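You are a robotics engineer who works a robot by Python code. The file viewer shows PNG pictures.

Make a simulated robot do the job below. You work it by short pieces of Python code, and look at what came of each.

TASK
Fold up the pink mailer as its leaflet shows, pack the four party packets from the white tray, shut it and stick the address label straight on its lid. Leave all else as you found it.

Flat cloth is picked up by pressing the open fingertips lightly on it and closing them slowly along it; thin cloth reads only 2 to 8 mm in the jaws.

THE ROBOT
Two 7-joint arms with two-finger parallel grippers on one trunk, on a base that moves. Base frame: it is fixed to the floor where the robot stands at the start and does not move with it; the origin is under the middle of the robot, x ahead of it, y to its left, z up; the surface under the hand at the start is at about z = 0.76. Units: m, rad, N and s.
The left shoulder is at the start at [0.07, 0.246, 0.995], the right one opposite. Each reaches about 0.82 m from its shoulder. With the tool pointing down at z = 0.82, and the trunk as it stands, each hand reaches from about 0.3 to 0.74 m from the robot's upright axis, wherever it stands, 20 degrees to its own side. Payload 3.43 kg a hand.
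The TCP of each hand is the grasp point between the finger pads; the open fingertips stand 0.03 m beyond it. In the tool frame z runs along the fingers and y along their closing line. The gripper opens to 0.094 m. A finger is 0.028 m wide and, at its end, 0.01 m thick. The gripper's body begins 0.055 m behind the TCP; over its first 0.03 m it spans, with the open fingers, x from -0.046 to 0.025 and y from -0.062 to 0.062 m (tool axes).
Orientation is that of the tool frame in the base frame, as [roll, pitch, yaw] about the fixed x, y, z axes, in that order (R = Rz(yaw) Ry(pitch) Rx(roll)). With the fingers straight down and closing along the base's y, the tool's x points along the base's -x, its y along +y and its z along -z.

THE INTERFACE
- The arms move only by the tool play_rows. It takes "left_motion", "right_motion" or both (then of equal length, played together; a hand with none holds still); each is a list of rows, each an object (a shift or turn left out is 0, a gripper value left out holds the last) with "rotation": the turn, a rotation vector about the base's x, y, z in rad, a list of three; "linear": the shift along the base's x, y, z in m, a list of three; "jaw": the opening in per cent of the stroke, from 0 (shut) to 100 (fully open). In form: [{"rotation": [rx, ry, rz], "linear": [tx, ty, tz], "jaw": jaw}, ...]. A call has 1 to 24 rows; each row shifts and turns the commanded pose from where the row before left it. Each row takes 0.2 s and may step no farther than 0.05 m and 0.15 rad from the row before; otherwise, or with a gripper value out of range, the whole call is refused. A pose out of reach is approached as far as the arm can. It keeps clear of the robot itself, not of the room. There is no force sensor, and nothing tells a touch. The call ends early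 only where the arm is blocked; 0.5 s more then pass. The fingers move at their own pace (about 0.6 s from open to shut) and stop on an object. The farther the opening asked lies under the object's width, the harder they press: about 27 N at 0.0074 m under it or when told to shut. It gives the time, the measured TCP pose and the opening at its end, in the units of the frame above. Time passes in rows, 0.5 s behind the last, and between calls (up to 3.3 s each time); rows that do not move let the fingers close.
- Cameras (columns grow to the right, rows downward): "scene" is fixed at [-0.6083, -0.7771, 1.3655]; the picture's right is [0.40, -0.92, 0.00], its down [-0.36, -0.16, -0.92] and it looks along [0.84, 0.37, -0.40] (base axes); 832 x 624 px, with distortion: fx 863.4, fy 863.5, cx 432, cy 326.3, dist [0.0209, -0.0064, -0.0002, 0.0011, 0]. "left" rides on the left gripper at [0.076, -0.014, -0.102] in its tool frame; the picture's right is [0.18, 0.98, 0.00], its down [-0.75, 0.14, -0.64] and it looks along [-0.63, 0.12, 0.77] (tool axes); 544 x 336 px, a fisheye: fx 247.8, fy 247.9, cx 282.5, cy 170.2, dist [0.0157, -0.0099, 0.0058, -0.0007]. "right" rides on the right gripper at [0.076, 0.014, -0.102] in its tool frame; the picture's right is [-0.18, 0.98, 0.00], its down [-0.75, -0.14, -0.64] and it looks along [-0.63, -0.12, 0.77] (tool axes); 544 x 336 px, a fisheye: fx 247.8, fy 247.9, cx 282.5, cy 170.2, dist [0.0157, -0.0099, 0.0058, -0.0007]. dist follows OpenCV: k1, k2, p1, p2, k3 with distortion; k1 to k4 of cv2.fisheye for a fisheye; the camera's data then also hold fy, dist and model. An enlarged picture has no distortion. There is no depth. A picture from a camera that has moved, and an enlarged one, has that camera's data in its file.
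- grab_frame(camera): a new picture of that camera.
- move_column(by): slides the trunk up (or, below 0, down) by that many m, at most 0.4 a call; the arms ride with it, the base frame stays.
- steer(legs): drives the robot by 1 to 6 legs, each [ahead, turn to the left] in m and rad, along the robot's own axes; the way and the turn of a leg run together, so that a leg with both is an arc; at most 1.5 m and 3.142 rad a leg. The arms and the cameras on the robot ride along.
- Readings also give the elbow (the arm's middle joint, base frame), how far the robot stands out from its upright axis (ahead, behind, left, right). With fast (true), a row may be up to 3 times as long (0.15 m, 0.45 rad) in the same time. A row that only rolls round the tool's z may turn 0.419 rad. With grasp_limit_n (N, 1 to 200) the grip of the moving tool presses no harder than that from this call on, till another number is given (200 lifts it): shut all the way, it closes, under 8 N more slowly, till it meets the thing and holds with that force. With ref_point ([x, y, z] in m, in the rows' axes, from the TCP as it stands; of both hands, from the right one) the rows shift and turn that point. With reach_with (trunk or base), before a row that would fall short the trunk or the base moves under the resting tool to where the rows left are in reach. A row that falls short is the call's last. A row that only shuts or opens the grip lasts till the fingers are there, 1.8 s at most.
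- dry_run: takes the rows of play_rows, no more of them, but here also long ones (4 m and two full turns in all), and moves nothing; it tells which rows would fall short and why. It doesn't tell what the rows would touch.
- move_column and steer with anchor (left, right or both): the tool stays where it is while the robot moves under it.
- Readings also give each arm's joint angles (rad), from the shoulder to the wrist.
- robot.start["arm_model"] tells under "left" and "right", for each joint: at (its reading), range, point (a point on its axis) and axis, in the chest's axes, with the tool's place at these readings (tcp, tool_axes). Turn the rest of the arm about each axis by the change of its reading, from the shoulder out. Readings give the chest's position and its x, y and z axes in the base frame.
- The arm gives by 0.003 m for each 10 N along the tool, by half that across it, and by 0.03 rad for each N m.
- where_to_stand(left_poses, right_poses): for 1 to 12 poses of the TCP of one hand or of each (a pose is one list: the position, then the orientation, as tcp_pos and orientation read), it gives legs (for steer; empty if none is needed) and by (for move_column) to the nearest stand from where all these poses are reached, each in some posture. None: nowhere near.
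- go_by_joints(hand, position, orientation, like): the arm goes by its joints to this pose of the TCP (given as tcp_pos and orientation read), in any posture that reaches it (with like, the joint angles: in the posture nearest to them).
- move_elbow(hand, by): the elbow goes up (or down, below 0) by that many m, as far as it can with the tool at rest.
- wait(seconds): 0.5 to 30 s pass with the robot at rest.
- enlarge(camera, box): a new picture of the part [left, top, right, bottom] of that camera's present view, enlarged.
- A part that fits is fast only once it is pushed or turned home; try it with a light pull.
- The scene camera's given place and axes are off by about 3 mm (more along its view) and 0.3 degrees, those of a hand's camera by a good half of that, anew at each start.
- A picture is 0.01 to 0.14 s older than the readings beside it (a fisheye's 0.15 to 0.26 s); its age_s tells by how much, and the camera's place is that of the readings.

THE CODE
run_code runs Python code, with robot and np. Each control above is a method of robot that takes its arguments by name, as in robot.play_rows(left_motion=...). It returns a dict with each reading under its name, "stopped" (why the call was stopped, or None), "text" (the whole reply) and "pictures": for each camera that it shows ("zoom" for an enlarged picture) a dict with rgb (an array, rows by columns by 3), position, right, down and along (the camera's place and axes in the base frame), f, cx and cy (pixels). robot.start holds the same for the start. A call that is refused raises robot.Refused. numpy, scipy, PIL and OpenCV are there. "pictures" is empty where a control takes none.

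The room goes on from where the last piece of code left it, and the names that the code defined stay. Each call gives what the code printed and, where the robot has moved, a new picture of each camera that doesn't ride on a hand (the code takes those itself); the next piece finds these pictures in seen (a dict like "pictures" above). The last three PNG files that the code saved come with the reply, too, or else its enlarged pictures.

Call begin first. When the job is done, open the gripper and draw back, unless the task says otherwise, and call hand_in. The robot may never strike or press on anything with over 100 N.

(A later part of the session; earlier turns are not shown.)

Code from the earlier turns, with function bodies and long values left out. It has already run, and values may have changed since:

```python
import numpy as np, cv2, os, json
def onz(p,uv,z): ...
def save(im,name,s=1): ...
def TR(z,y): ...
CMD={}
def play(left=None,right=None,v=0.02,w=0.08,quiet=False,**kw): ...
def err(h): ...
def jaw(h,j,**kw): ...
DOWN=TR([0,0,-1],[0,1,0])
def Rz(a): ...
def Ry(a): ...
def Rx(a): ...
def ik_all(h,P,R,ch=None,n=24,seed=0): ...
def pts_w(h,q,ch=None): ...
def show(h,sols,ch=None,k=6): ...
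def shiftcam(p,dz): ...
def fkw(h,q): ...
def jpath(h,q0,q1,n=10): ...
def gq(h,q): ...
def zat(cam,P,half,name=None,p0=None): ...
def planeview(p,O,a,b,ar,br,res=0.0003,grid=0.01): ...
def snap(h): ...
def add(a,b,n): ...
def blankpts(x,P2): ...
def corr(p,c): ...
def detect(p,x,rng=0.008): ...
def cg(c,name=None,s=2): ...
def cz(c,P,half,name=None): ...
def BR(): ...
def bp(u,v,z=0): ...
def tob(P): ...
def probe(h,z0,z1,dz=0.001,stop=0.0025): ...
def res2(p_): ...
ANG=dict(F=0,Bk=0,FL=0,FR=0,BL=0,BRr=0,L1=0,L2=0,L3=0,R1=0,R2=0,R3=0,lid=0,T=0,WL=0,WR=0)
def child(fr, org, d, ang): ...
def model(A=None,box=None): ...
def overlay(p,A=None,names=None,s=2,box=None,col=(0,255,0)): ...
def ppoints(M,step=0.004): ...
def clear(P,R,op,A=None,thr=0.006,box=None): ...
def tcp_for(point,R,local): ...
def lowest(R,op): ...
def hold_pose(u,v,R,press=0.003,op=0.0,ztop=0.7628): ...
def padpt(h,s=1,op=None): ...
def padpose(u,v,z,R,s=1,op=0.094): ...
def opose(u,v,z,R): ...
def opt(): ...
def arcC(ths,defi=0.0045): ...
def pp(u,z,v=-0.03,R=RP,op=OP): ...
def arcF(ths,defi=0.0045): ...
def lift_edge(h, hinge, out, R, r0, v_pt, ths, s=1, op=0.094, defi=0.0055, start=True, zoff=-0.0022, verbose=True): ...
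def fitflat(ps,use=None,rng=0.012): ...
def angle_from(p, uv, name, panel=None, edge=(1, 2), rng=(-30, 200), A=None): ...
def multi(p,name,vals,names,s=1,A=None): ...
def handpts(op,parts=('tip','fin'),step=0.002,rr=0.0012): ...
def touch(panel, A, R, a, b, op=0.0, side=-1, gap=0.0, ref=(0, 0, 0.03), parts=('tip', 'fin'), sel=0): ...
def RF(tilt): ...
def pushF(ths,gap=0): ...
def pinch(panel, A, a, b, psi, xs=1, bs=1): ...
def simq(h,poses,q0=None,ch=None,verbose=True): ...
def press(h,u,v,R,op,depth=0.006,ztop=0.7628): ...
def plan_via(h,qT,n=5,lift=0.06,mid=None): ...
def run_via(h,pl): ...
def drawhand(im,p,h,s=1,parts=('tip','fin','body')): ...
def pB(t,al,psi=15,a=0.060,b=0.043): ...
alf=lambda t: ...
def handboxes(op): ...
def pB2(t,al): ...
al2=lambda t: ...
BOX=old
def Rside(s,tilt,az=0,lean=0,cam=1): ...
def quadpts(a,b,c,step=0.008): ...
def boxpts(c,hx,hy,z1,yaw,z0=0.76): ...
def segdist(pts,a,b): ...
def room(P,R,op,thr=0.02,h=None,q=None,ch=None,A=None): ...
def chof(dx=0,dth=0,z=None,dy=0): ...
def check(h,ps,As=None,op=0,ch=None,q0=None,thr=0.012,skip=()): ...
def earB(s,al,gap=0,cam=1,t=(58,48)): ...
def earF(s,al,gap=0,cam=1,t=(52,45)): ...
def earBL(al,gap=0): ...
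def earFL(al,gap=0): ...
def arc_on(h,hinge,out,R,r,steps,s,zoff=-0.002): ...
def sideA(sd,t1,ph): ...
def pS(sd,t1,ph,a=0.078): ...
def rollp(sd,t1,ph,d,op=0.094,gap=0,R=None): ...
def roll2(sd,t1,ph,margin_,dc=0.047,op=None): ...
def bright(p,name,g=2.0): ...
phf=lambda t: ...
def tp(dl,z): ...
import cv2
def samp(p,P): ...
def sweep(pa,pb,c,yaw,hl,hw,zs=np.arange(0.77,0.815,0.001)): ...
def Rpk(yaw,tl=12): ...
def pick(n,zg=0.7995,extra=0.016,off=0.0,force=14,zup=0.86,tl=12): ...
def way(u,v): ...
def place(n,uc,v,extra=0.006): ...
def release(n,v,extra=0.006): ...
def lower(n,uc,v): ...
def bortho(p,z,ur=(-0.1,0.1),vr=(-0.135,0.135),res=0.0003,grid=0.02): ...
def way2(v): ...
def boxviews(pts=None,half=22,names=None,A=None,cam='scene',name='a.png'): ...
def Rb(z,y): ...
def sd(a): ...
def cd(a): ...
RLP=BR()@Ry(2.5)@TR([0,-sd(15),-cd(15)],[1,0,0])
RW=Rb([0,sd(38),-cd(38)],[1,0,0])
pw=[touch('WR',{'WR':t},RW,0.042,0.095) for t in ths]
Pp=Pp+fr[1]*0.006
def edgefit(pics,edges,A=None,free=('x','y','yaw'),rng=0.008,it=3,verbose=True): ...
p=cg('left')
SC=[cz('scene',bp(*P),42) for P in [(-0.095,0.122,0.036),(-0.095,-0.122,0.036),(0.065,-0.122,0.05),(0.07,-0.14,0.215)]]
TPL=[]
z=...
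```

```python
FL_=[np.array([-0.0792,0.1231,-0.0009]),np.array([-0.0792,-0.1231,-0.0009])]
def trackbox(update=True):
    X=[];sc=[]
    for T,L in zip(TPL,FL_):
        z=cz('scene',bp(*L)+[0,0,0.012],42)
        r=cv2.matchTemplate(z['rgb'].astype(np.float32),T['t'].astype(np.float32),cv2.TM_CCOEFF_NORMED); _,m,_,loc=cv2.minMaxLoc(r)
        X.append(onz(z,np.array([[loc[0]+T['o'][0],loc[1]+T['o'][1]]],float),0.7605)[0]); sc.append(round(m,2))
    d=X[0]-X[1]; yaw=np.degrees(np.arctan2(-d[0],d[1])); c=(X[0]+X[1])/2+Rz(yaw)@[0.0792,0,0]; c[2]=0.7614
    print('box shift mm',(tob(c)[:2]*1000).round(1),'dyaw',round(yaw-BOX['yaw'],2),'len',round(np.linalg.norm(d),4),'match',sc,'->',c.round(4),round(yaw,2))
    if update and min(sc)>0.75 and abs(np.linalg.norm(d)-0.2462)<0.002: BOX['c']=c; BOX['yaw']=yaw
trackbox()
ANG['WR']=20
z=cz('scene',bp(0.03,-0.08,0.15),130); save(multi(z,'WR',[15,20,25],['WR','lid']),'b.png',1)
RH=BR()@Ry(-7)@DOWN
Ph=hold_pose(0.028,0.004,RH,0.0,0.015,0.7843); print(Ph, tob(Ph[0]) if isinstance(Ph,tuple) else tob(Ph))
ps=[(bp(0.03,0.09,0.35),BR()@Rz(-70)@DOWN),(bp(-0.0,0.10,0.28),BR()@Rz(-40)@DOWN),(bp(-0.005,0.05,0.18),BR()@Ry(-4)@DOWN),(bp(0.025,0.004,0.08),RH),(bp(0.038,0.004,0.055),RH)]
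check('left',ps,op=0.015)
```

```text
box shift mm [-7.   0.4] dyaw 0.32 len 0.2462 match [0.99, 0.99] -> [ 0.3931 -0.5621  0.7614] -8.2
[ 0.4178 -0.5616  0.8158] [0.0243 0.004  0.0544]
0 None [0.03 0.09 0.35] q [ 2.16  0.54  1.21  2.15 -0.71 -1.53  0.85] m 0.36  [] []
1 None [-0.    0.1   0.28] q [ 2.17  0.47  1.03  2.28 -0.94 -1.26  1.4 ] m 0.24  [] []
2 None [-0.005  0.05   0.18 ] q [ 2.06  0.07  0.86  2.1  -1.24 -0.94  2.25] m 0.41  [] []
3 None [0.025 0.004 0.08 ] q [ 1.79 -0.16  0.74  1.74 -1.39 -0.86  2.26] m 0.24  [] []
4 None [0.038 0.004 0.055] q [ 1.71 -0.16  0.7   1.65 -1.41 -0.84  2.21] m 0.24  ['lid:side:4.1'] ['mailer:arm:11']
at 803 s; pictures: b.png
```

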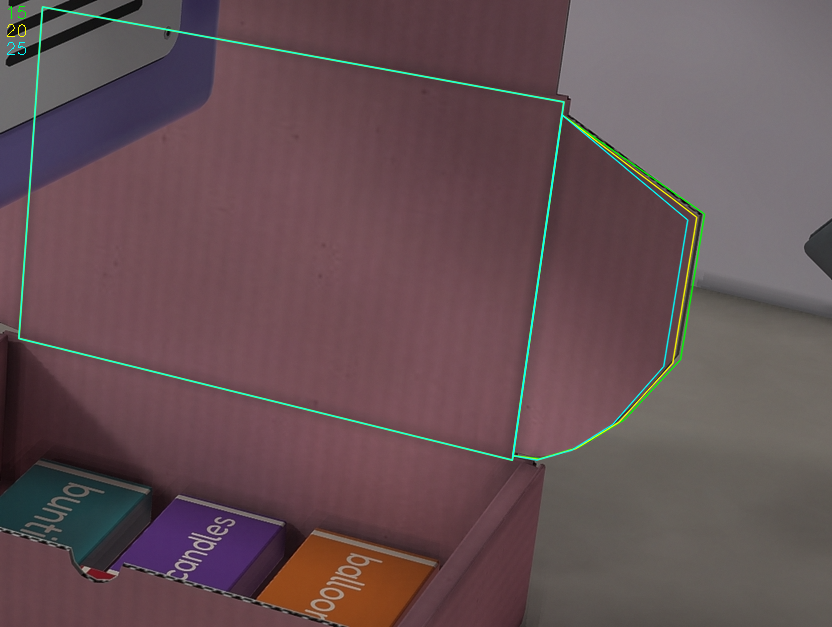

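```python
ANG['lid']=-3; ANG['WR']=18
play(left=[(ps[0][0],ps[0][1],16)]+ps[1:4],v=0.03,w=0.12)
play(left=[(bp(0.038,0.004,0.061),RH)],v=0.01)
probe('left',0.820,0.808,0.001,0.0048)
err('left'); trackbox()
robot.wait(seconds=0.5); p=cg('left'); save(overlay(p,ANG,['lid','T','WL','WR','Bk','F'],2),'a.png',1)
RW=Rb([0,sd(38),-cd(38)],[1,0,0])
ths=[15,30,45,60,75,90,101]
def AW(t): return {'WR':t,'lid':min(2,max(-3,2-(t-60)*0.14))}
pw=[touch('WR',AW(t),RW,0.04,0.078) for t in ths]
pre=(touch('WR',{'WR':18},RW,0.04,0.078)[0]+BR()@[0.018,-0.006,0],RW)
check('right',[pre]+pw,[{'WR':18}]+[AW(t) for t in ths],op=0.0)
```

```text
left at [ 0.417  -0.5608  0.8422] err mm [-1.4  0.9  0.8] rot [-0.001  0.001 -0.002] open 0.015 qm 0.28
left at [ 0.4295 -0.5623  0.8221] err mm [-1.8  1.2 -0.3] rot [-0.001  0.001 -0.004] open 0.015 qm 0.27
[(0.82, 0.8219), (0.819, 0.8198), (0.818, 0.8183), (0.817, 0.818), (0.816, 0.8153), (0.815, 0.8152), (0.814, 0.8139), (0.813, 0.8129), (0.812, 0.8127), (0.811, 0.8116), (0.81, 0.8114), (0.809, 0.8113), (0.808, 0.8113)]
left at [ 0.4312 -0.5633  0.8113] err mm [-0.1  0.2  3.3] rot [-0.001  0.001 -0.004] open 0.015 qm 0.26
box shift mm [-0.  -0.1] dyaw -0.05 len 0.2462 match [0.99, 0.99] -> [ 0.393  -0.5622  0.7614] -8.25
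0 {'WR': 18} [ 0.105 -0.179  0.174] q [ 1.94  0.84  0.59  1.7  -0.21 -0.88  1.63] m 0.81  [] []
1 {'WR': 15, 'lid': 2} [ 0.081 -0.172  0.174] q [ 2.    0.88  0.54  1.8  -0.26 -0.82  1.64] m 0.71  ['WR:tip:-0.0'] []
2 {'WR': 30, 'lid': 2} [ 0.071 -0.172  0.174] q [ 2.02  0.91  0.52  1.84 -0.29 -0.8   1.65] m 0.67  ['WR:tip:-0.3'] []
3 {'WR': 45, 'lid': 2} [ 0.061 -0.17   0.174] q [ 2.04  0.92  0.5   1.89 -0.31 -0.77  1.65] m 0.63  ['WR:tip:-0.4'] []
4 {'WR': 60, 'lid': 2} [ 0.051 -0.163  0.173] q [ 2.06  0.93  0.47  1.93 -0.34 -0.74  1.66] m 0.58  ['WR:tip:-0.5'] []
5 {'WR': 75, 'lid': -0.10000000000000009} [ 0.045 -0.154  0.174] q [ 2.07  0.92  0.47  1.96 -0.35 -0.7   1.67] m 0.55  ['WR:tip:-0.9'] []
6 {'WR': 90, 'lid': -2.2} [ 0.043 -0.141  0.176] q [ 2.08  0.89  0.47  1.99 -0.36 -0.67  1.69] m 0.53  ['WR:tip:-0.9'] []
7 {'WR': 101, 'lid': -3} [ 0.043 -0.135  0.176] q [ 2.07  0.88  0.47  2.   -0.37 -0.65  1.69] m 0.52  ['WR:tip:-0.2'] []
at 816 s; pictures: scene, a.png
```

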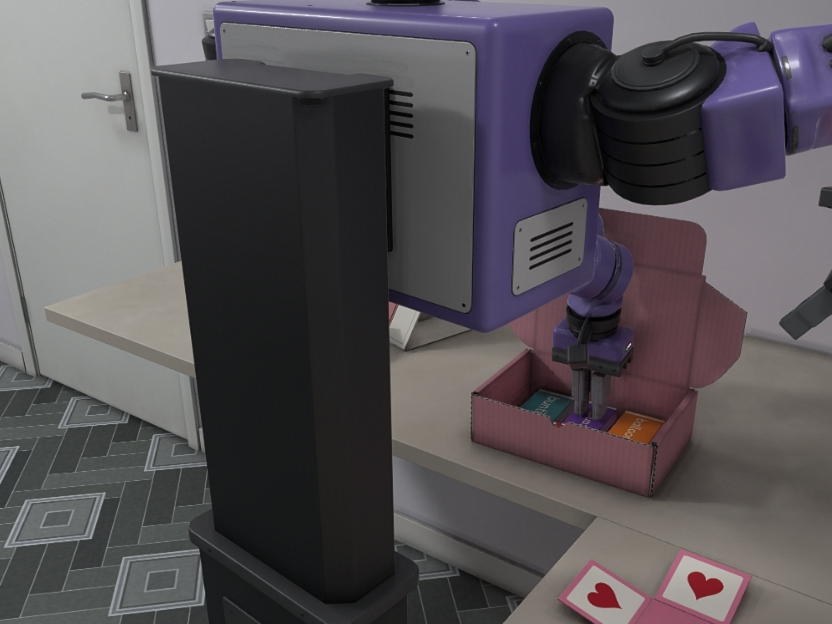

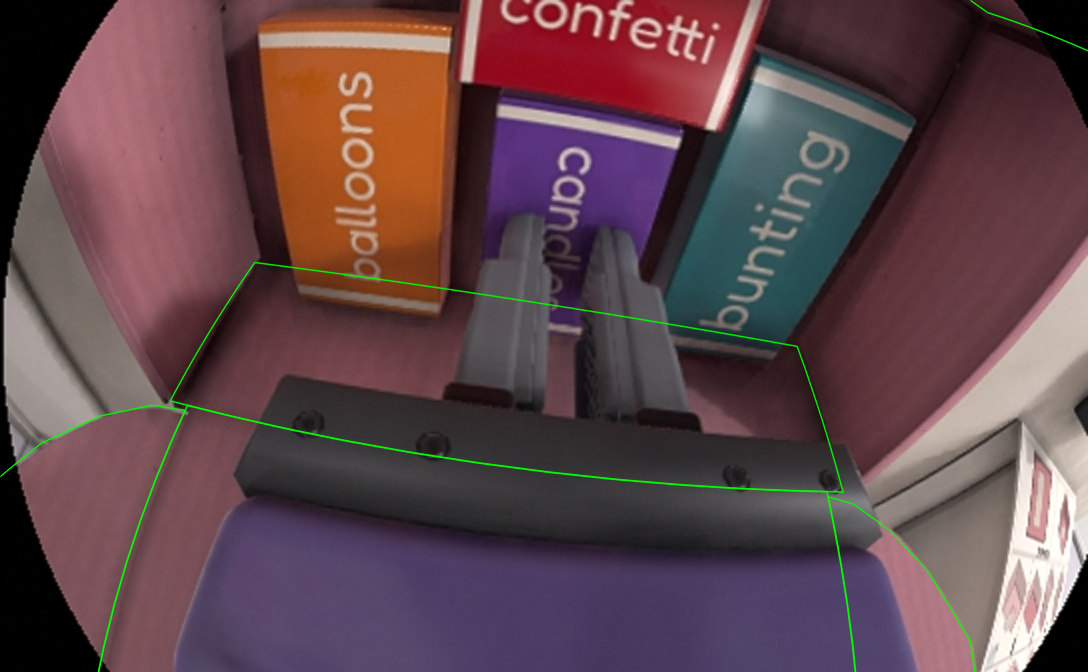

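```python
P,R=CMD['left']; play(left=[(P-[0,0,0.0022],R)],v=0.003)
play(right=[pre],v=0.02)
play(right=pw[:5],v=0.007); err('left')
robot.wait(seconds=0.5); p=cg('right'); save(overlay(p,AW(75),['lid','T','WL','WR','Bk','F'],2),'a.png',1)
z=cz('scene',bp(0.03,-0.08,0.14),140); save(overlay(z,AW(75),['lid','T','WR','R1','F'],1),'b.png',1)
trackbox(False)
```

```text
left at [ 0.4311 -0.5633  0.8112] err mm [-0.2  0.2  5.4] rot [-0.002 -0.001 -0.004] open 0.015 qm 0.26
right at [ 0.4682 -0.753   0.9353] err mm [-3.2  1.3  0.2] rot [ 0.001 -0.001 -0.005] open 0.0 qm 0.81
right at [ 0.4155 -0.7232  0.936 ] err mm [-0.5 -2.4  0.2] rot [-0.003 -0.004 -0.006] open 0.0 qm 0.56
left at [ 0.4292 -0.5641  0.8118] err mm [-2.1 -0.6  6. ] rot [-0.004 -0.001 -0.006] open 0.0151 qm 0.26
box shift mm [-0.8  0.3] dyaw -0.32 len 0.2461 match [1.0, 0.99] -> [ 0.3923 -0.5617  0.7614] -8.57
at 821 s; pictures: scene, a.png, b.png
```

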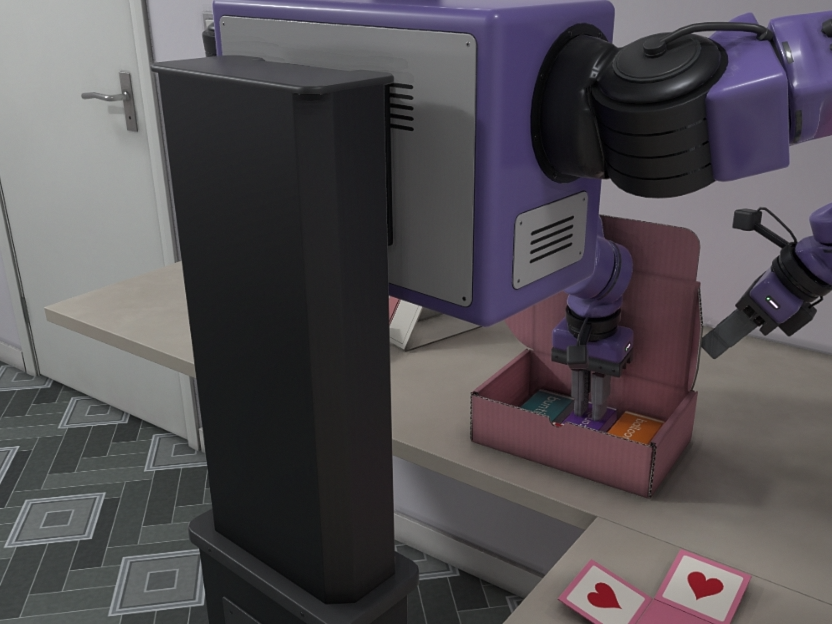

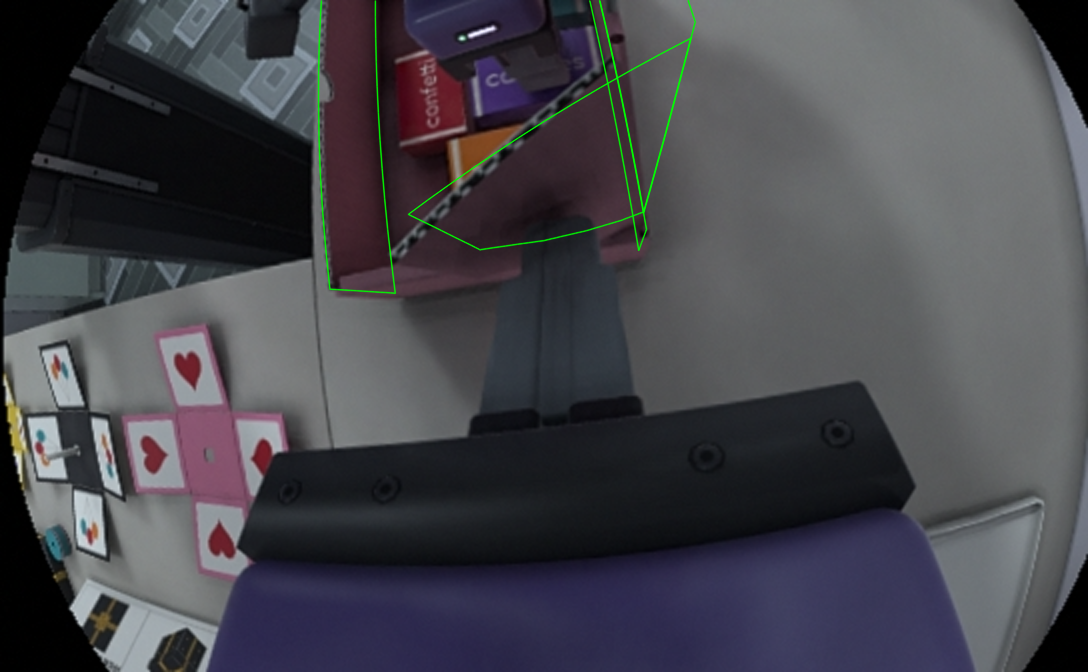

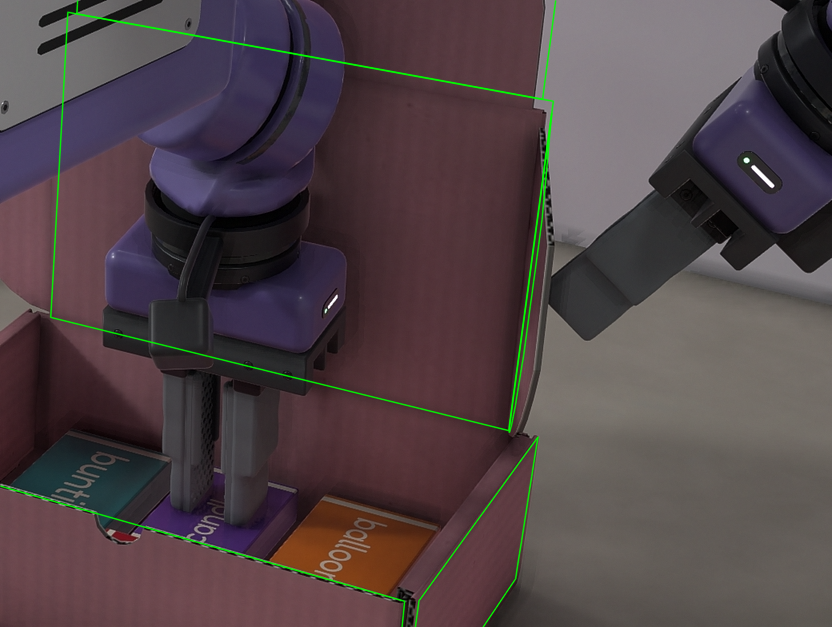

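```python
trackbox()
pw=[touch('WR',{'WR':t,'lid':3},RW,0.04,0.078,gap=-0.002) for t in (78,90,100)]
play(right=pw,v=0.006); err('left')
robot.wait(seconds=0.5); p=cg('right'); save(multi(p,'WR',[85,95,105],['WR'],2,A={'lid':3}),'a.png',1)
z=cz('scene',bp(0.03,-0.08,0.14),140); save(multi(z,'WR',[85,95,105],['WR','lid'],1,A={'lid':3}),'b.png',1)
trackbox(False)
```

```text
box shift mm [-0.8  0.3] dyaw -0.32 len 0.2461 match [1.0, 0.99] -> [ 0.3923 -0.5617  0.7614] -8.57
right at [ 0.4054 -0.7015  0.9325] err mm [-1.6 -2.  -1.1] rot [-0.002 -0.002 -0.006] open 0.0 qm 0.5
left at [ 0.4293 -0.5642  0.8118] err mm [-2.  -0.7  6. ] rot [-0.001  0.002 -0.006] open 0.0151 qm 0.27
box shift mm [ 0. -0.] dyaw 0.0 len 0.2461 match [1.0, 1.0] -> [ 0.3923 -0.5617  0.7614] -8.57
at 823 s; pictures: scene, a.png, b.png
```

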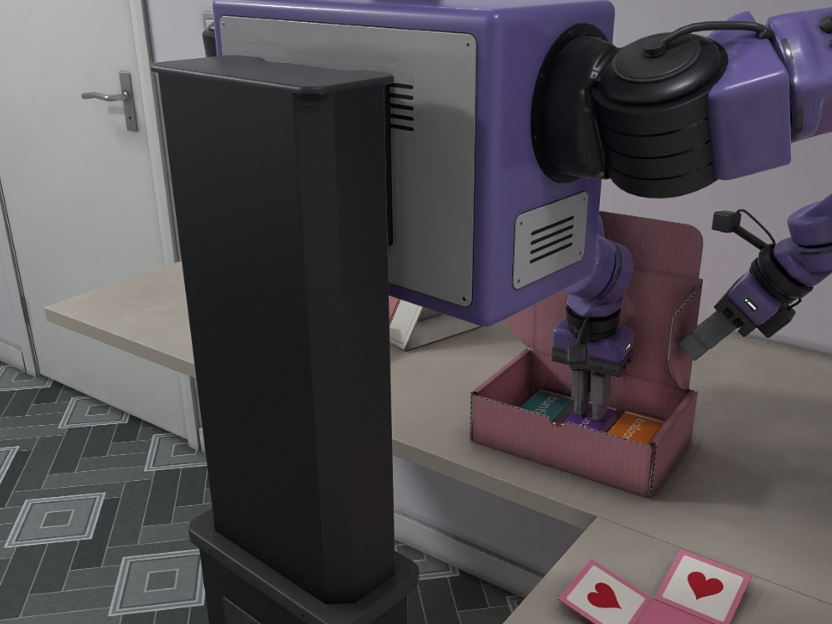

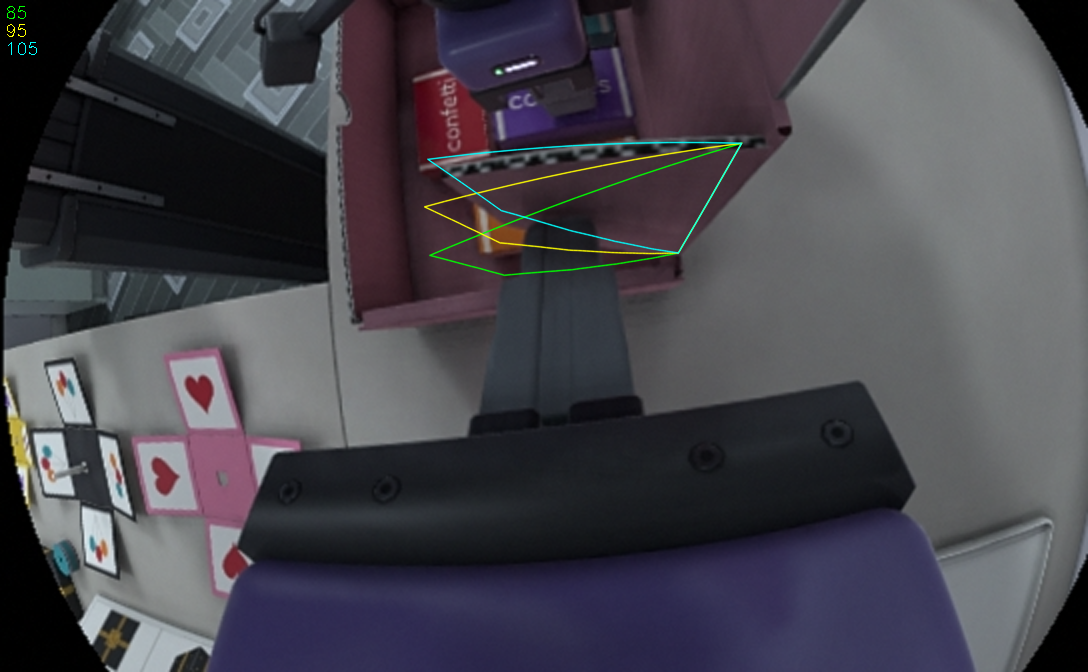

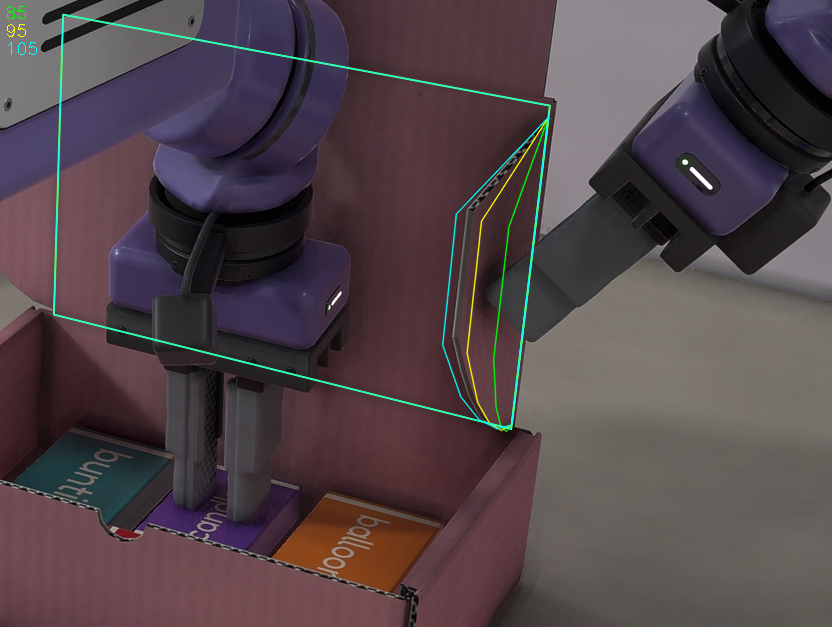

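```python
pw=[touch('WR',{'WR':t,'lid':0},RW,0.04,0.078) for t in (90,75,60,45)]
play(right=pw+[(bp(0.04,-0.23,0.19),RW)],v=0.012)
robot.wait(seconds=0.5); p=cg('right'); save(multi(p,'WR',[55,65,75],['WR'],2,A={'lid':-2}),'a.png',1)
z=cz('scene',bp(0.03,-0.08,0.14),140); save(multi(z,'WR',[55,65,75],['WR','lid'],1,A={'lid':-2}),'b.png',1)
ANG['WR']=65; ANG['lid']=-2
for ys,tl,le in ((1,38,0),(1,25,0),(-1,38,0),(1,30,-15)):
    RWL=BR()@Ry(le)@TR([0,-sd(tl),-cd(tl)],[ys,0,0]); print('left y',ys,tl,le)
    for t in (0,100):
        P,R=touch('WL',{'WL':t},RWL,0.04,0.078); show('left',[q for q in ik_all('left',P,R) if q[5]<0],k=1); print(room(P,R,0,0.04))
```

```text
right at [ 0.3955 -0.7965  0.951 ] err mm [-2.  -1.4 -0.4] rot [ 0.    -0.002 -0.004] open 0.0 qm 0.62
left y 1 38 0
   [ 1.67  1.1   0.95  2.09 -1.18 -0.59 -0.59] m 0.43 elb [ 0.44 -0.01  1.25]
[]
   [ 1.72  1.04  0.85  2.27 -1.61 -0.49 -0.14] m 0.24 elb [ 0.45 -0.03  1.25]
[]
left y 1 25 0
   [ 0.86  1.04  1.92  2.1  -1.46 -1.3  -0.09] m 0.42 elb [ 0.42 -0.02  1.15]
[]
   [ 1.74  0.91  0.93  2.27 -1.6  -0.8   0.17] m 0.24 elb [ 0.47 -0.06  1.27]
[]
left y -1 38 0
   [ 1.79  1.05  0.81  2.09 -1.11 -0.52  2.49] m 0.43 elb [ 0.45 -0.02  1.26]
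[]
   [ 2.12  0.66  0.39  2.27 -2.24 -0.02 -2.63] m 0.24 elb [ 0.48 -0.11  1.35]
[]
left y 1 30 -15
   [ 1.7   1.06  0.92  2.2  -1.89 -0.63 -0.  ] m 0.32 elb [ 0.45 -0.02  1.25]
[]
   [ 1.68  0.99  0.88  2.41 -2.25 -0.77  0.49] m 0.1 elb [ 0.46 -0.04  1.25]
[]
at 827 s; pictures: scene, a.png, b.png
```

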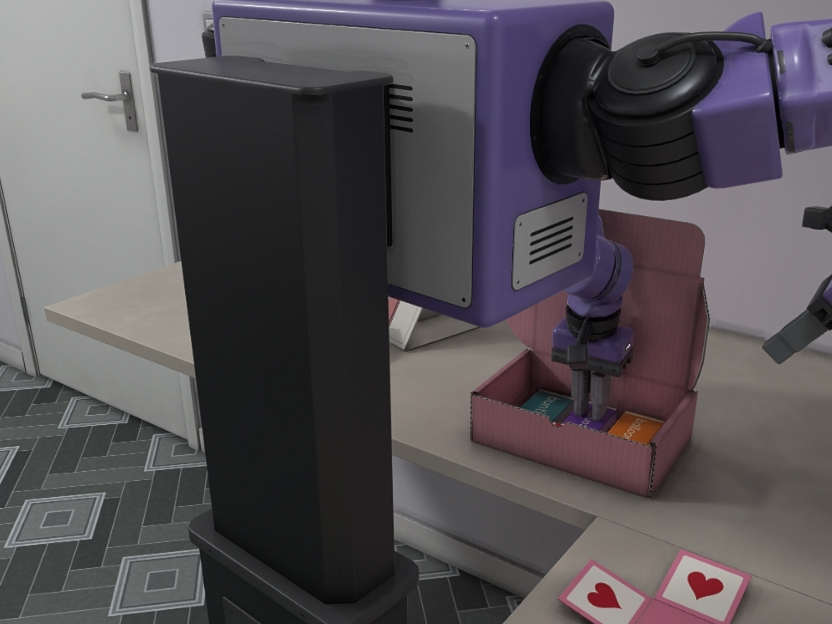

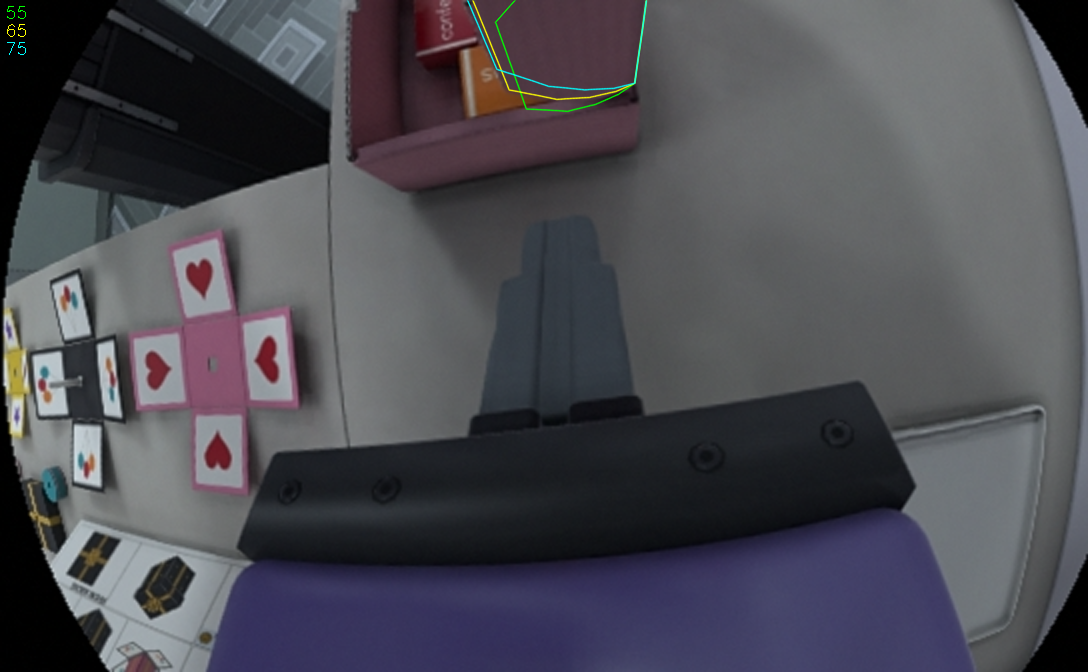

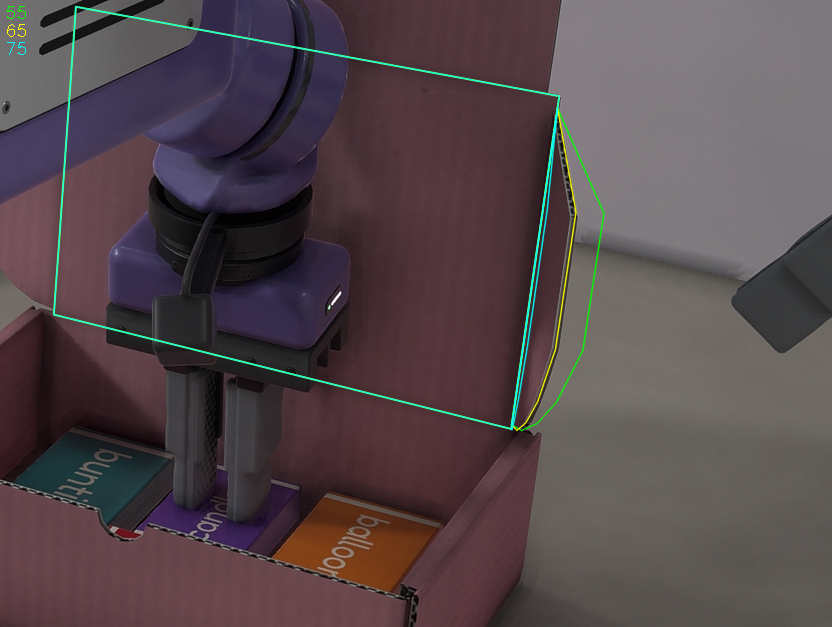

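```python
RWL=Rb([0,-sd(30),-cd(30)],[1,0,0])
preL=(touch('WL',{'WL':0},RWL,0.04,0.078)[0]+BR()@[0.016,0.0,0],RWL)
psL=[(bp(0.036,0.004,0.065),RH),(bp(0.015,0.02,0.12),RH),(bp(-0.005,0.10,0.15),BR()@Rz(-30)@DOWN),(bp(0.0,0.21,0.15),BR()@Rz(-70)@DOWN),(bp(0.06,0.24,0.16),BR()@Rx(-15)@Rz(-90)@DOWN),(bp(0.122,0.215,0.175),RWL),preL]
check('left',psL,op=0.0)
psR=[(bp(-0.02,-0.22,0.17),BR()@Rz(-45)@DOWN),(bp(-0.04,-0.13,0.14),BR()@Ry(-4)@DOWN),(bp(-0.025,-0.03,0.13),RH),(bp(0.025,0.004,0.09),RH),(bp(0.038,0.004,0.058),RH)]
check('right',psR,op=0.015)
```

```text
0 None [0.036 0.004 0.065] q [ 1.7  -0.13  0.74  1.67 -1.42 -0.89  2.23] m 0.27  ['lid:side:6.5'] ['mailer:arm:14']
1 None [0.015 0.02  0.12 ] q [ 1.87 -0.07  0.8   1.88 -1.38 -0.93  2.31] m 0.33  [] []
2 None [-0.005  0.1    0.15 ] q [ 1.95  0.23  0.78  2.16 -1.37 -0.92  1.67] m 0.35  [] []
3 None [-0.    0.21  0.15] q [ 2.05  0.61  0.55  2.37 -1.58 -0.93  0.83] m 0.14  [] []
4 None [0.06 0.24 0.16] q [ 2.15  0.95  0.43  2.27 -1.45 -0.72 -0.12] m 0.25  [] []
5 None [0.122 0.215 0.175] q [ 1.98  1.04  0.63  2.05 -1.03 -0.63 -0.66] m 0.46  [] []
6 None [0.119 0.166 0.175] q [ 1.96  0.86  0.66  2.04 -1.08 -0.52 -0.52] m 0.47  [] []
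0 None [-0.02 -0.22  0.17] q [ 2.4   0.6   0.14  2.29 -1.3  -0.62  1.91] m 0.22  [] []
1 None [-0.04 -0.13  0.14] q [ 2.19  0.37  0.36  2.36 -1.78 -0.6   1.87] m 0.15  [] []
2 None [-0.025 -0.03   0.13 ] q [ 2.02  0.14  0.63  2.23 -1.71 -0.76  2.13] m 0.28  [] []
3 None [0.025 0.004 0.09 ] q [ 1.87  0.01  0.64  1.94 -1.59 -0.73  1.97] m 0.42  [] []
4 None [0.038 0.004 0.058] q [ 1.78 -0.01  0.61  1.83 -1.62 -0.7   1.93] m 0.39  ['lid:side:4.2'] ['mailer:arm:23']
at 827 s; pictures: none, as the robot has not moved
```

```python
play(left=psL[:1],v=0.008,quiet=True)
play(left=psL[1:2]+[(psL[2][0],psL[2][1],0)]+psL[3:],v=0.025,w=0.12)
play(right=[(psR[0][0],psR[0][1],16)]+psR[1:],v=0.025,w=0.12)
probe('right',0.816,0.805,0.001,0.0052)
err('right'); trackbox()
robot.wait(seconds=0.5); p=cg('left'); save(overlay(p,ANG,['lid','T','WL','WR','Bk','F'],2),'a.png',1)
ths=[0,15,30,45,60,75,90,100]
pw=[touch('WL',{'WL':t,'lid':min(4,-2+t*0.3) if t<80 else 2},RWL,0.04,0.078,gap=-0.002) for t in ths]
check('left',pw[::2]+pw[-1:],[{'WL':t,'lid':3} for t in ths[::2]+ths[-1:]],op=0.0,skip=('WL',))
```

```text
left at [ 0.534  -0.4136  0.9365] err mm [-0.7  1.2 -0.3] rot [-0.003  0.004 -0.007] open 0.0 qm 0.46
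right at [ 0.4292 -0.5647  0.8191] err mm [-1.2 -1.3 -0.3] rot [-0.002 -0.005  0.003] open 0.0147 qm 0.39
[(0.816, 0.8162), (0.815, 0.8157), (0.814, 0.8133), (0.813, 0.8132), (0.812, 0.8131), (0.811, 0.813), (0.81, 0.8128), (0.809, 0.8127), (0.808, 0.8122), (0.807, 0.8122), (0.806, 0.8122)]
right at [ 0.4288 -0.5642  0.8122] err mm [-1.6 -0.8  6.2] rot [-0.001 -0.006  0.001] open 0.0147 qm 0.39
box shift mm [ 0. -0.] dyaw 0.0 len 0.2461 match [1.0, 0.99] -> [ 0.3923 -0.5617  0.7614] -8.57
0 {'WL': 0, 'lid': 3} [0.101 0.166 0.176] q [ 1.99  0.88  0.63  2.11 -1.17 -0.5  -0.44] m 0.41  [] []
1 {'WL': 30, 'lid': 3} [0.067 0.168 0.176] q [ 2.07  0.87  0.53  2.22 -1.35 -0.42 -0.28] m 0.29  [] []
2 {'WL': 60, 'lid': 3} [0.048 0.159 0.175] q [ 2.09  0.81  0.49  2.28 -1.52 -0.36 -0.1 ] m 0.24  [] []
3 {'WL': 90, 'lid': 3} [0.038 0.137 0.175] q [ 2.06  0.73  0.54  2.29 -1.69 -0.35  0.13] m 0.23  [] []
4 {'WL': 100, 'lid': 3} [0.036 0.132 0.175] q [ 2.05  0.72  0.56  2.29 -1.71 -0.36  0.17] m 0.23  [] []
at 845 s; pictures: scene, a.png
```

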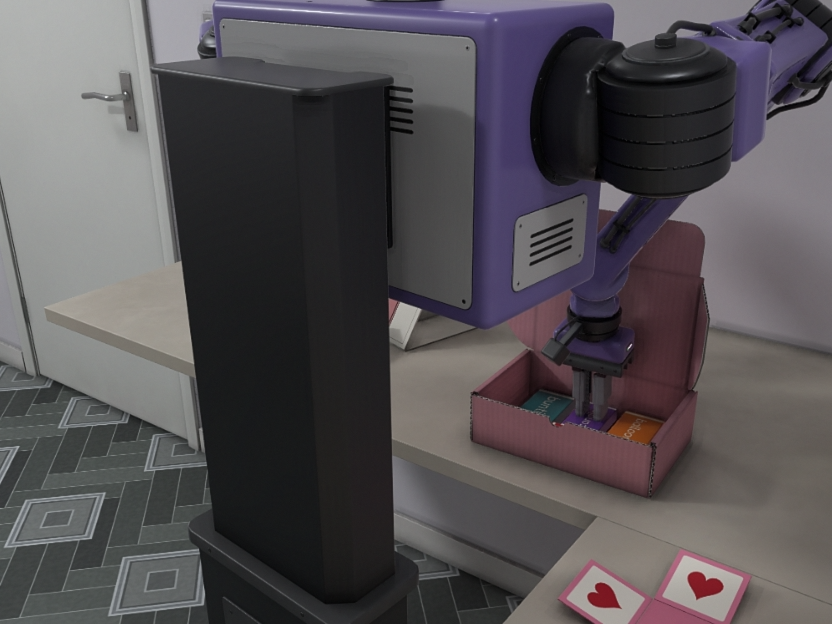

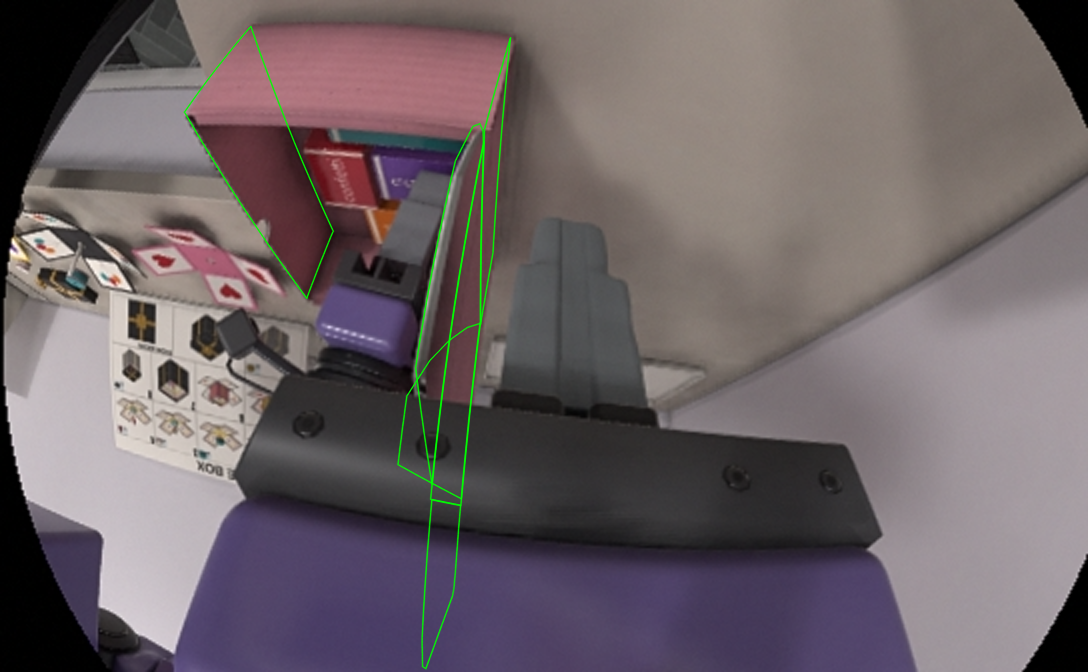

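```python
P,R=CMD['right']; play(right=[(P+[0,0,0.001],R)],v=0.003)
play(left=pw[:6],v=0.007); err('right'); trackbox()
robot.wait(seconds=0.5); p=cg('left'); save(multi(p,'WL',[55,65,75],['WL'],2,A={'lid':4}),'b.png',1)
play(left=pw[6:],v=0.006); err('right'); trackbox()
robot.wait(seconds=0.5); p=cg('left'); save(multi(p,'WL',[85,95,105],['WL'],2,A={'lid':1}),'a.png',1)
z=cz('scene',bp(0.05,0.1,0.11),70); save(multi(z,'WL',[85,95,105],['WL','lid'],1,A={'lid':1}),'c.png',1)
```

```text
right at [ 0.4288 -0.5641  0.8122] err mm [-1.6 -0.7  5.2] rot [-0.001 -0.005  0.001] open 0.0147 qm 0.39
left at [ 0.4532 -0.4187  0.9358] err mm [-0.6  1.3  0.3] rot [ 0.    -0.003 -0.002] open 0.0 qm 0.21
right at [ 0.4265 -0.5627  0.812 ] err mm [-3.9  0.7  5. ] rot [-0.001 -0.013  0.008] open 0.0146 qm 0.39
box shift mm [-1.1  0.2] dyaw 1.61 len 0.246 match [0.99, 0.98] -> [ 0.3913 -0.5614  0.7614] -6.96
left at [ 0.4462 -0.4343  0.9362] err mm [-1.5  2.6 -0.5] rot [-0.001  0.001 -0.003] open 0.0 qm 0.22
right at [ 0.4268 -0.5628  0.8119] err mm [-3.6  0.6  4.9] rot [-0.002  0.     0.007] open 0.0146 qm 0.39
box shift mm [0. 0.] dyaw -0.01 len 0.246 match [0.99, 0.98] -> [ 0.3913 -0.5613  0.7614] -6.98
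at 851 s; pictures: scene, b.png, a.png, c.png
```

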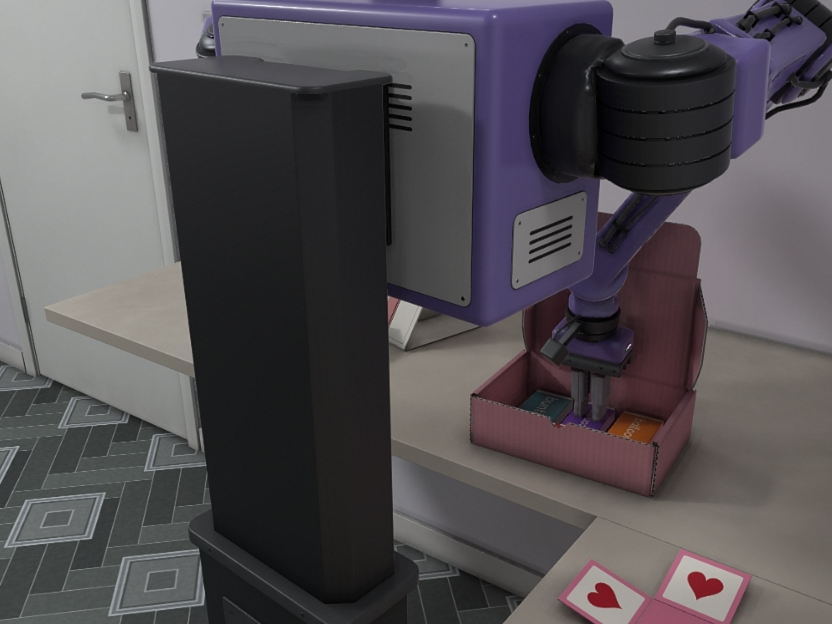

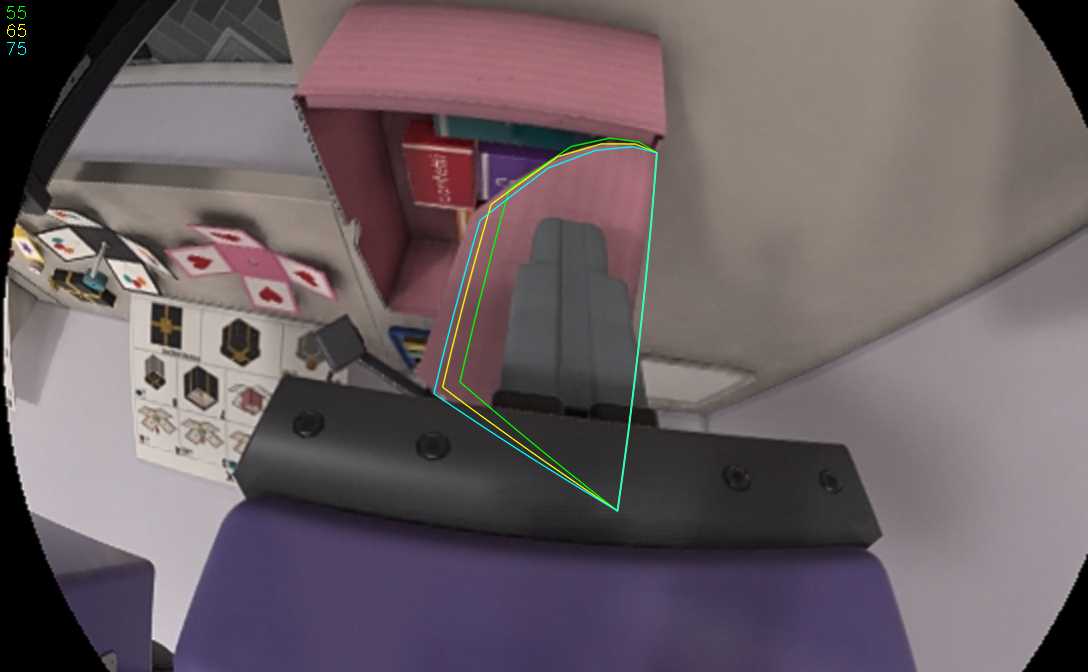

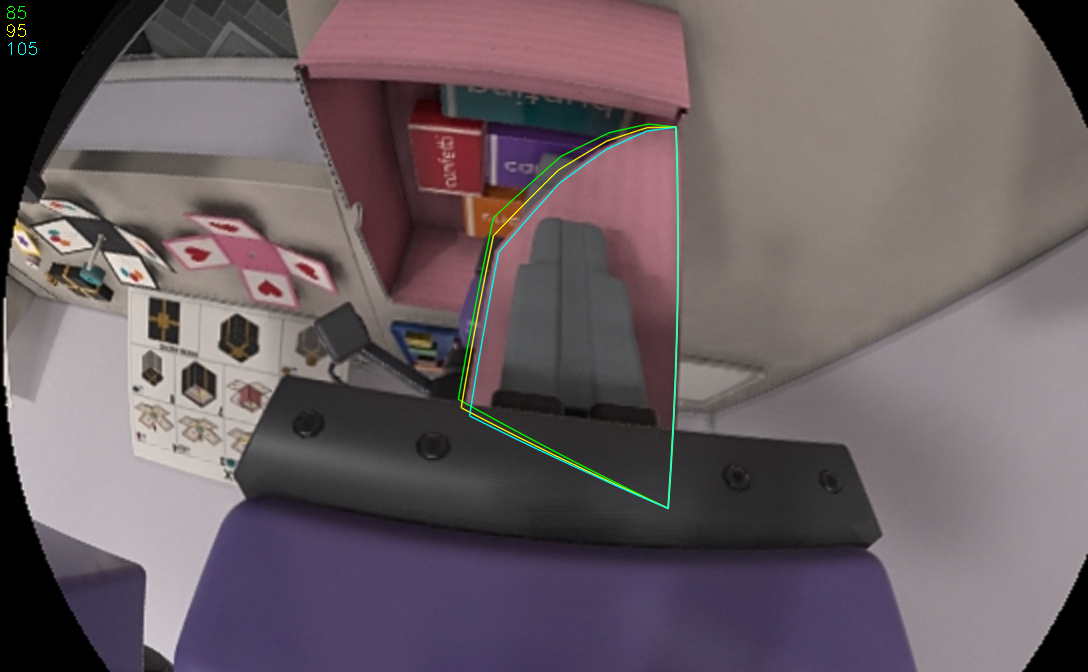

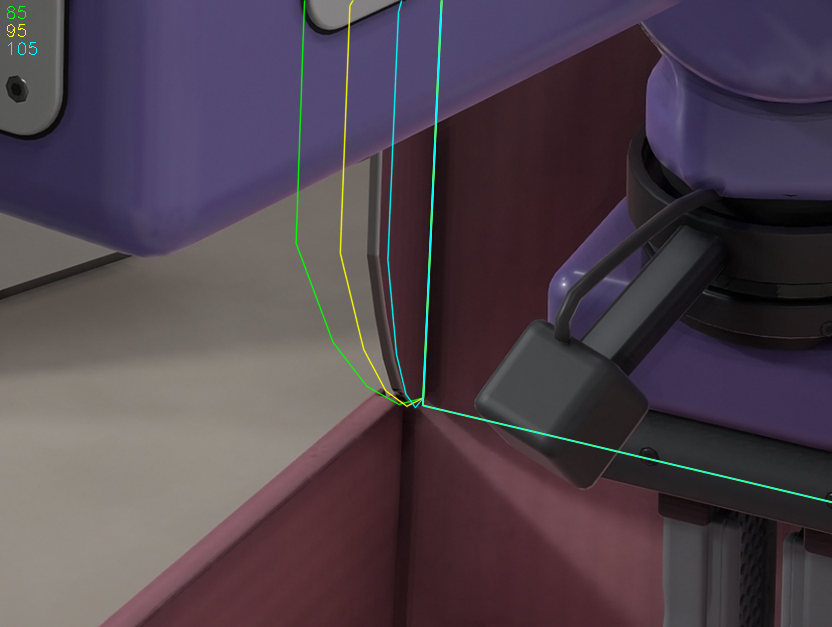

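```python
pw=[touch('WL',{'WL':t,'lid':0},RWL,0.04,0.078) for t in (90,75,60,45)]
play(left=pw+[(bp(0.045,0.21,0.17),RWL)],v=0.012)
ANG['WL']=65; ANG['lid']=-1
P,R=CMD['right']; play(right=[(P+[0,0,0.015],R)],v=0.005); trackbox()
z=cz('scene',bp(0.03,0.0,0.15),170); save(overlay(z,ANG,['lid','T','WR','WL','F'],1),'b.png',1)
def tuckpose(t,psi,ys,at=0.028,bt=-0.02,lid=None,s=1):
    O,A,Bv,N=model({'T':t,**({} if lid is None else {'lid':lid})})['T'][0]
    R=TR(-A*cd(psi)+s*Bv*sd(psi),ys*N); return (O+A*at+Bv*bt-R[:,2]*0.03,R)
for psi in (20,35):
  for ys in (1,-1):
    print('psi',psi,'ys',ys)
    ths=[0,25,50,75,100]; ps=[tuckpose(t,psi,ys) for t in ths]
    sol=[q for q in ik_all('right',*ps[0]) if q[5]<0][0]
    check('right',ps,[{'T':t} for t in ths],op=0.004,q0=sol,skip=('T',))
```

```text
left at [ 0.4591 -0.3576  0.9306] err mm [-2.3  0.8 -0.8] rot [-0.002  0.    -0.006] open 0.0 qm 0.19
right at [ 0.4291 -0.5637  0.8221] err mm [-1.3 -0.3  0.1] rot [-0.003 -0.003  0.002] open 0.0147 qm 0.39
box shift mm [ 0. -0.] dyaw 0.01 len 0.2461 match [0.99, 0.98] -> [ 0.3913 -0.5614  0.7614] -6.96
psi 20 ys 1
0 {'T': 0} [ 0.085 -0.03   0.283] q [ 2.36  0.34  0.62  1.96 -0.31 -0.76 -0.87] m 0.55  [] []
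1 {'T': 25} [ 0.061 -0.03   0.278] q [ 2.65  0.09  0.41  2.34 -0.71  0.08 -0.88] m 0.18  [] []
2 {'T': 50} [ 0.042 -0.03   0.264] q [ 2.61 -0.34  0.36  2.48 -0.51  1.01 -1.41] m 0.03 FAIL [] []
3 {'T': 75} [ 0.03  -0.03   0.243] q [ 2.17 -0.37  0.3   2.48 -0.75  2.04 -2.22] m 0.03 FAIL [] []
4 {'T': 100} [ 0.028 -0.03   0.218] q [ 1.81 -0.37  0.14  2.21 -1.45  2.83 -2.97] m 0.03 FAIL [] []
psi 20 ys -1
0 {'T': 0} [ 0.085 -0.03   0.283] q [ 2.56 -0.03  0.36  1.96  0.49 -0.72  1.64] m 0.38  [] []
1 {'T': 25} [ 0.061 -0.03   0.278] q [2.62 0.16 0.44 2.34 0.3  0.07 1.22] m 0.18  [] []
2 {'T': 50} [ 0.042 -0.03   0.264] q [ 2.34  0.29  0.47  2.48 -0.24  0.92  0.92] m 0.03 FAIL [] []
3 {'T': 75} [ 0.03  -0.03   0.243] q [ 2.01  0.09  0.35  2.48 -0.94  1.92  0.56] m 0.03 FAIL [] []
4 {'T': 100} [ 0.028 -0.03   0.218] q [ 1.65 -0.01  0.26  2.2  -1.83  2.79 -0.24] m 0.07  [] []
psi 35 ys 1
0 {'T': 0} [ 0.085 -0.037  0.279] q [ 2.34  0.42  0.5   1.97  0.13 -0.68 -1.41] m 0.54  [] []
1 {'T': 25} [ 0.063 -0.037  0.275] q [ 2.42  0.56  0.44  2.3  -0.18 -0.04 -1.77] m 0.21  [] []
2 {'T': 50} [ 0.044 -0.037  0.261] q [ 2.26  0.69  0.39  2.48 -0.62  0.62 -2.17] m 0.03  [] []
3 {'T': 75} [ 0.033 -0.037  0.242] q [ 1.88  0.76  0.41  2.43 -1.23  1.17 -2.54] m 0.08  [] []
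4 {'T': 100} [ 0.032 -0.037  0.219] q [ 1.48  0.75  0.54  2.18 -1.8   1.53 -2.82] m 0.19  [] []
psi 35 ys -1
0 {'T': 0} [ 0.085 -0.037  0.279] q [ 2.41  0.28  0.39  1.97  0.44 -0.69  1.49] m 0.54  [] []
1 {'T': 25} [ 0.063 -0.037  0.275] q [ 2.43  0.55  0.43  2.3   0.21 -0.04  1.  ] m 0.21  [] []
2 {'T': 50} [ 0.044 -0.037  0.261] q [ 2.12  0.89  0.53  2.48 -0.36  0.54  0.6 ] m 0.03  [] []
3 {'T': 75} [ 0.033 -0.037  0.242] q [ 1.64  1.02  0.65  2.43 -1.17  0.91  0.47] m 0.08  [] []
4 {'T': 100} [ 0.032 -0.037  0.219] q [ 1.29  0.91  0.76  2.18 -1.83  1.3   0.38] m 0.33  [] []
at 856 s; pictures: scene, b.png
```

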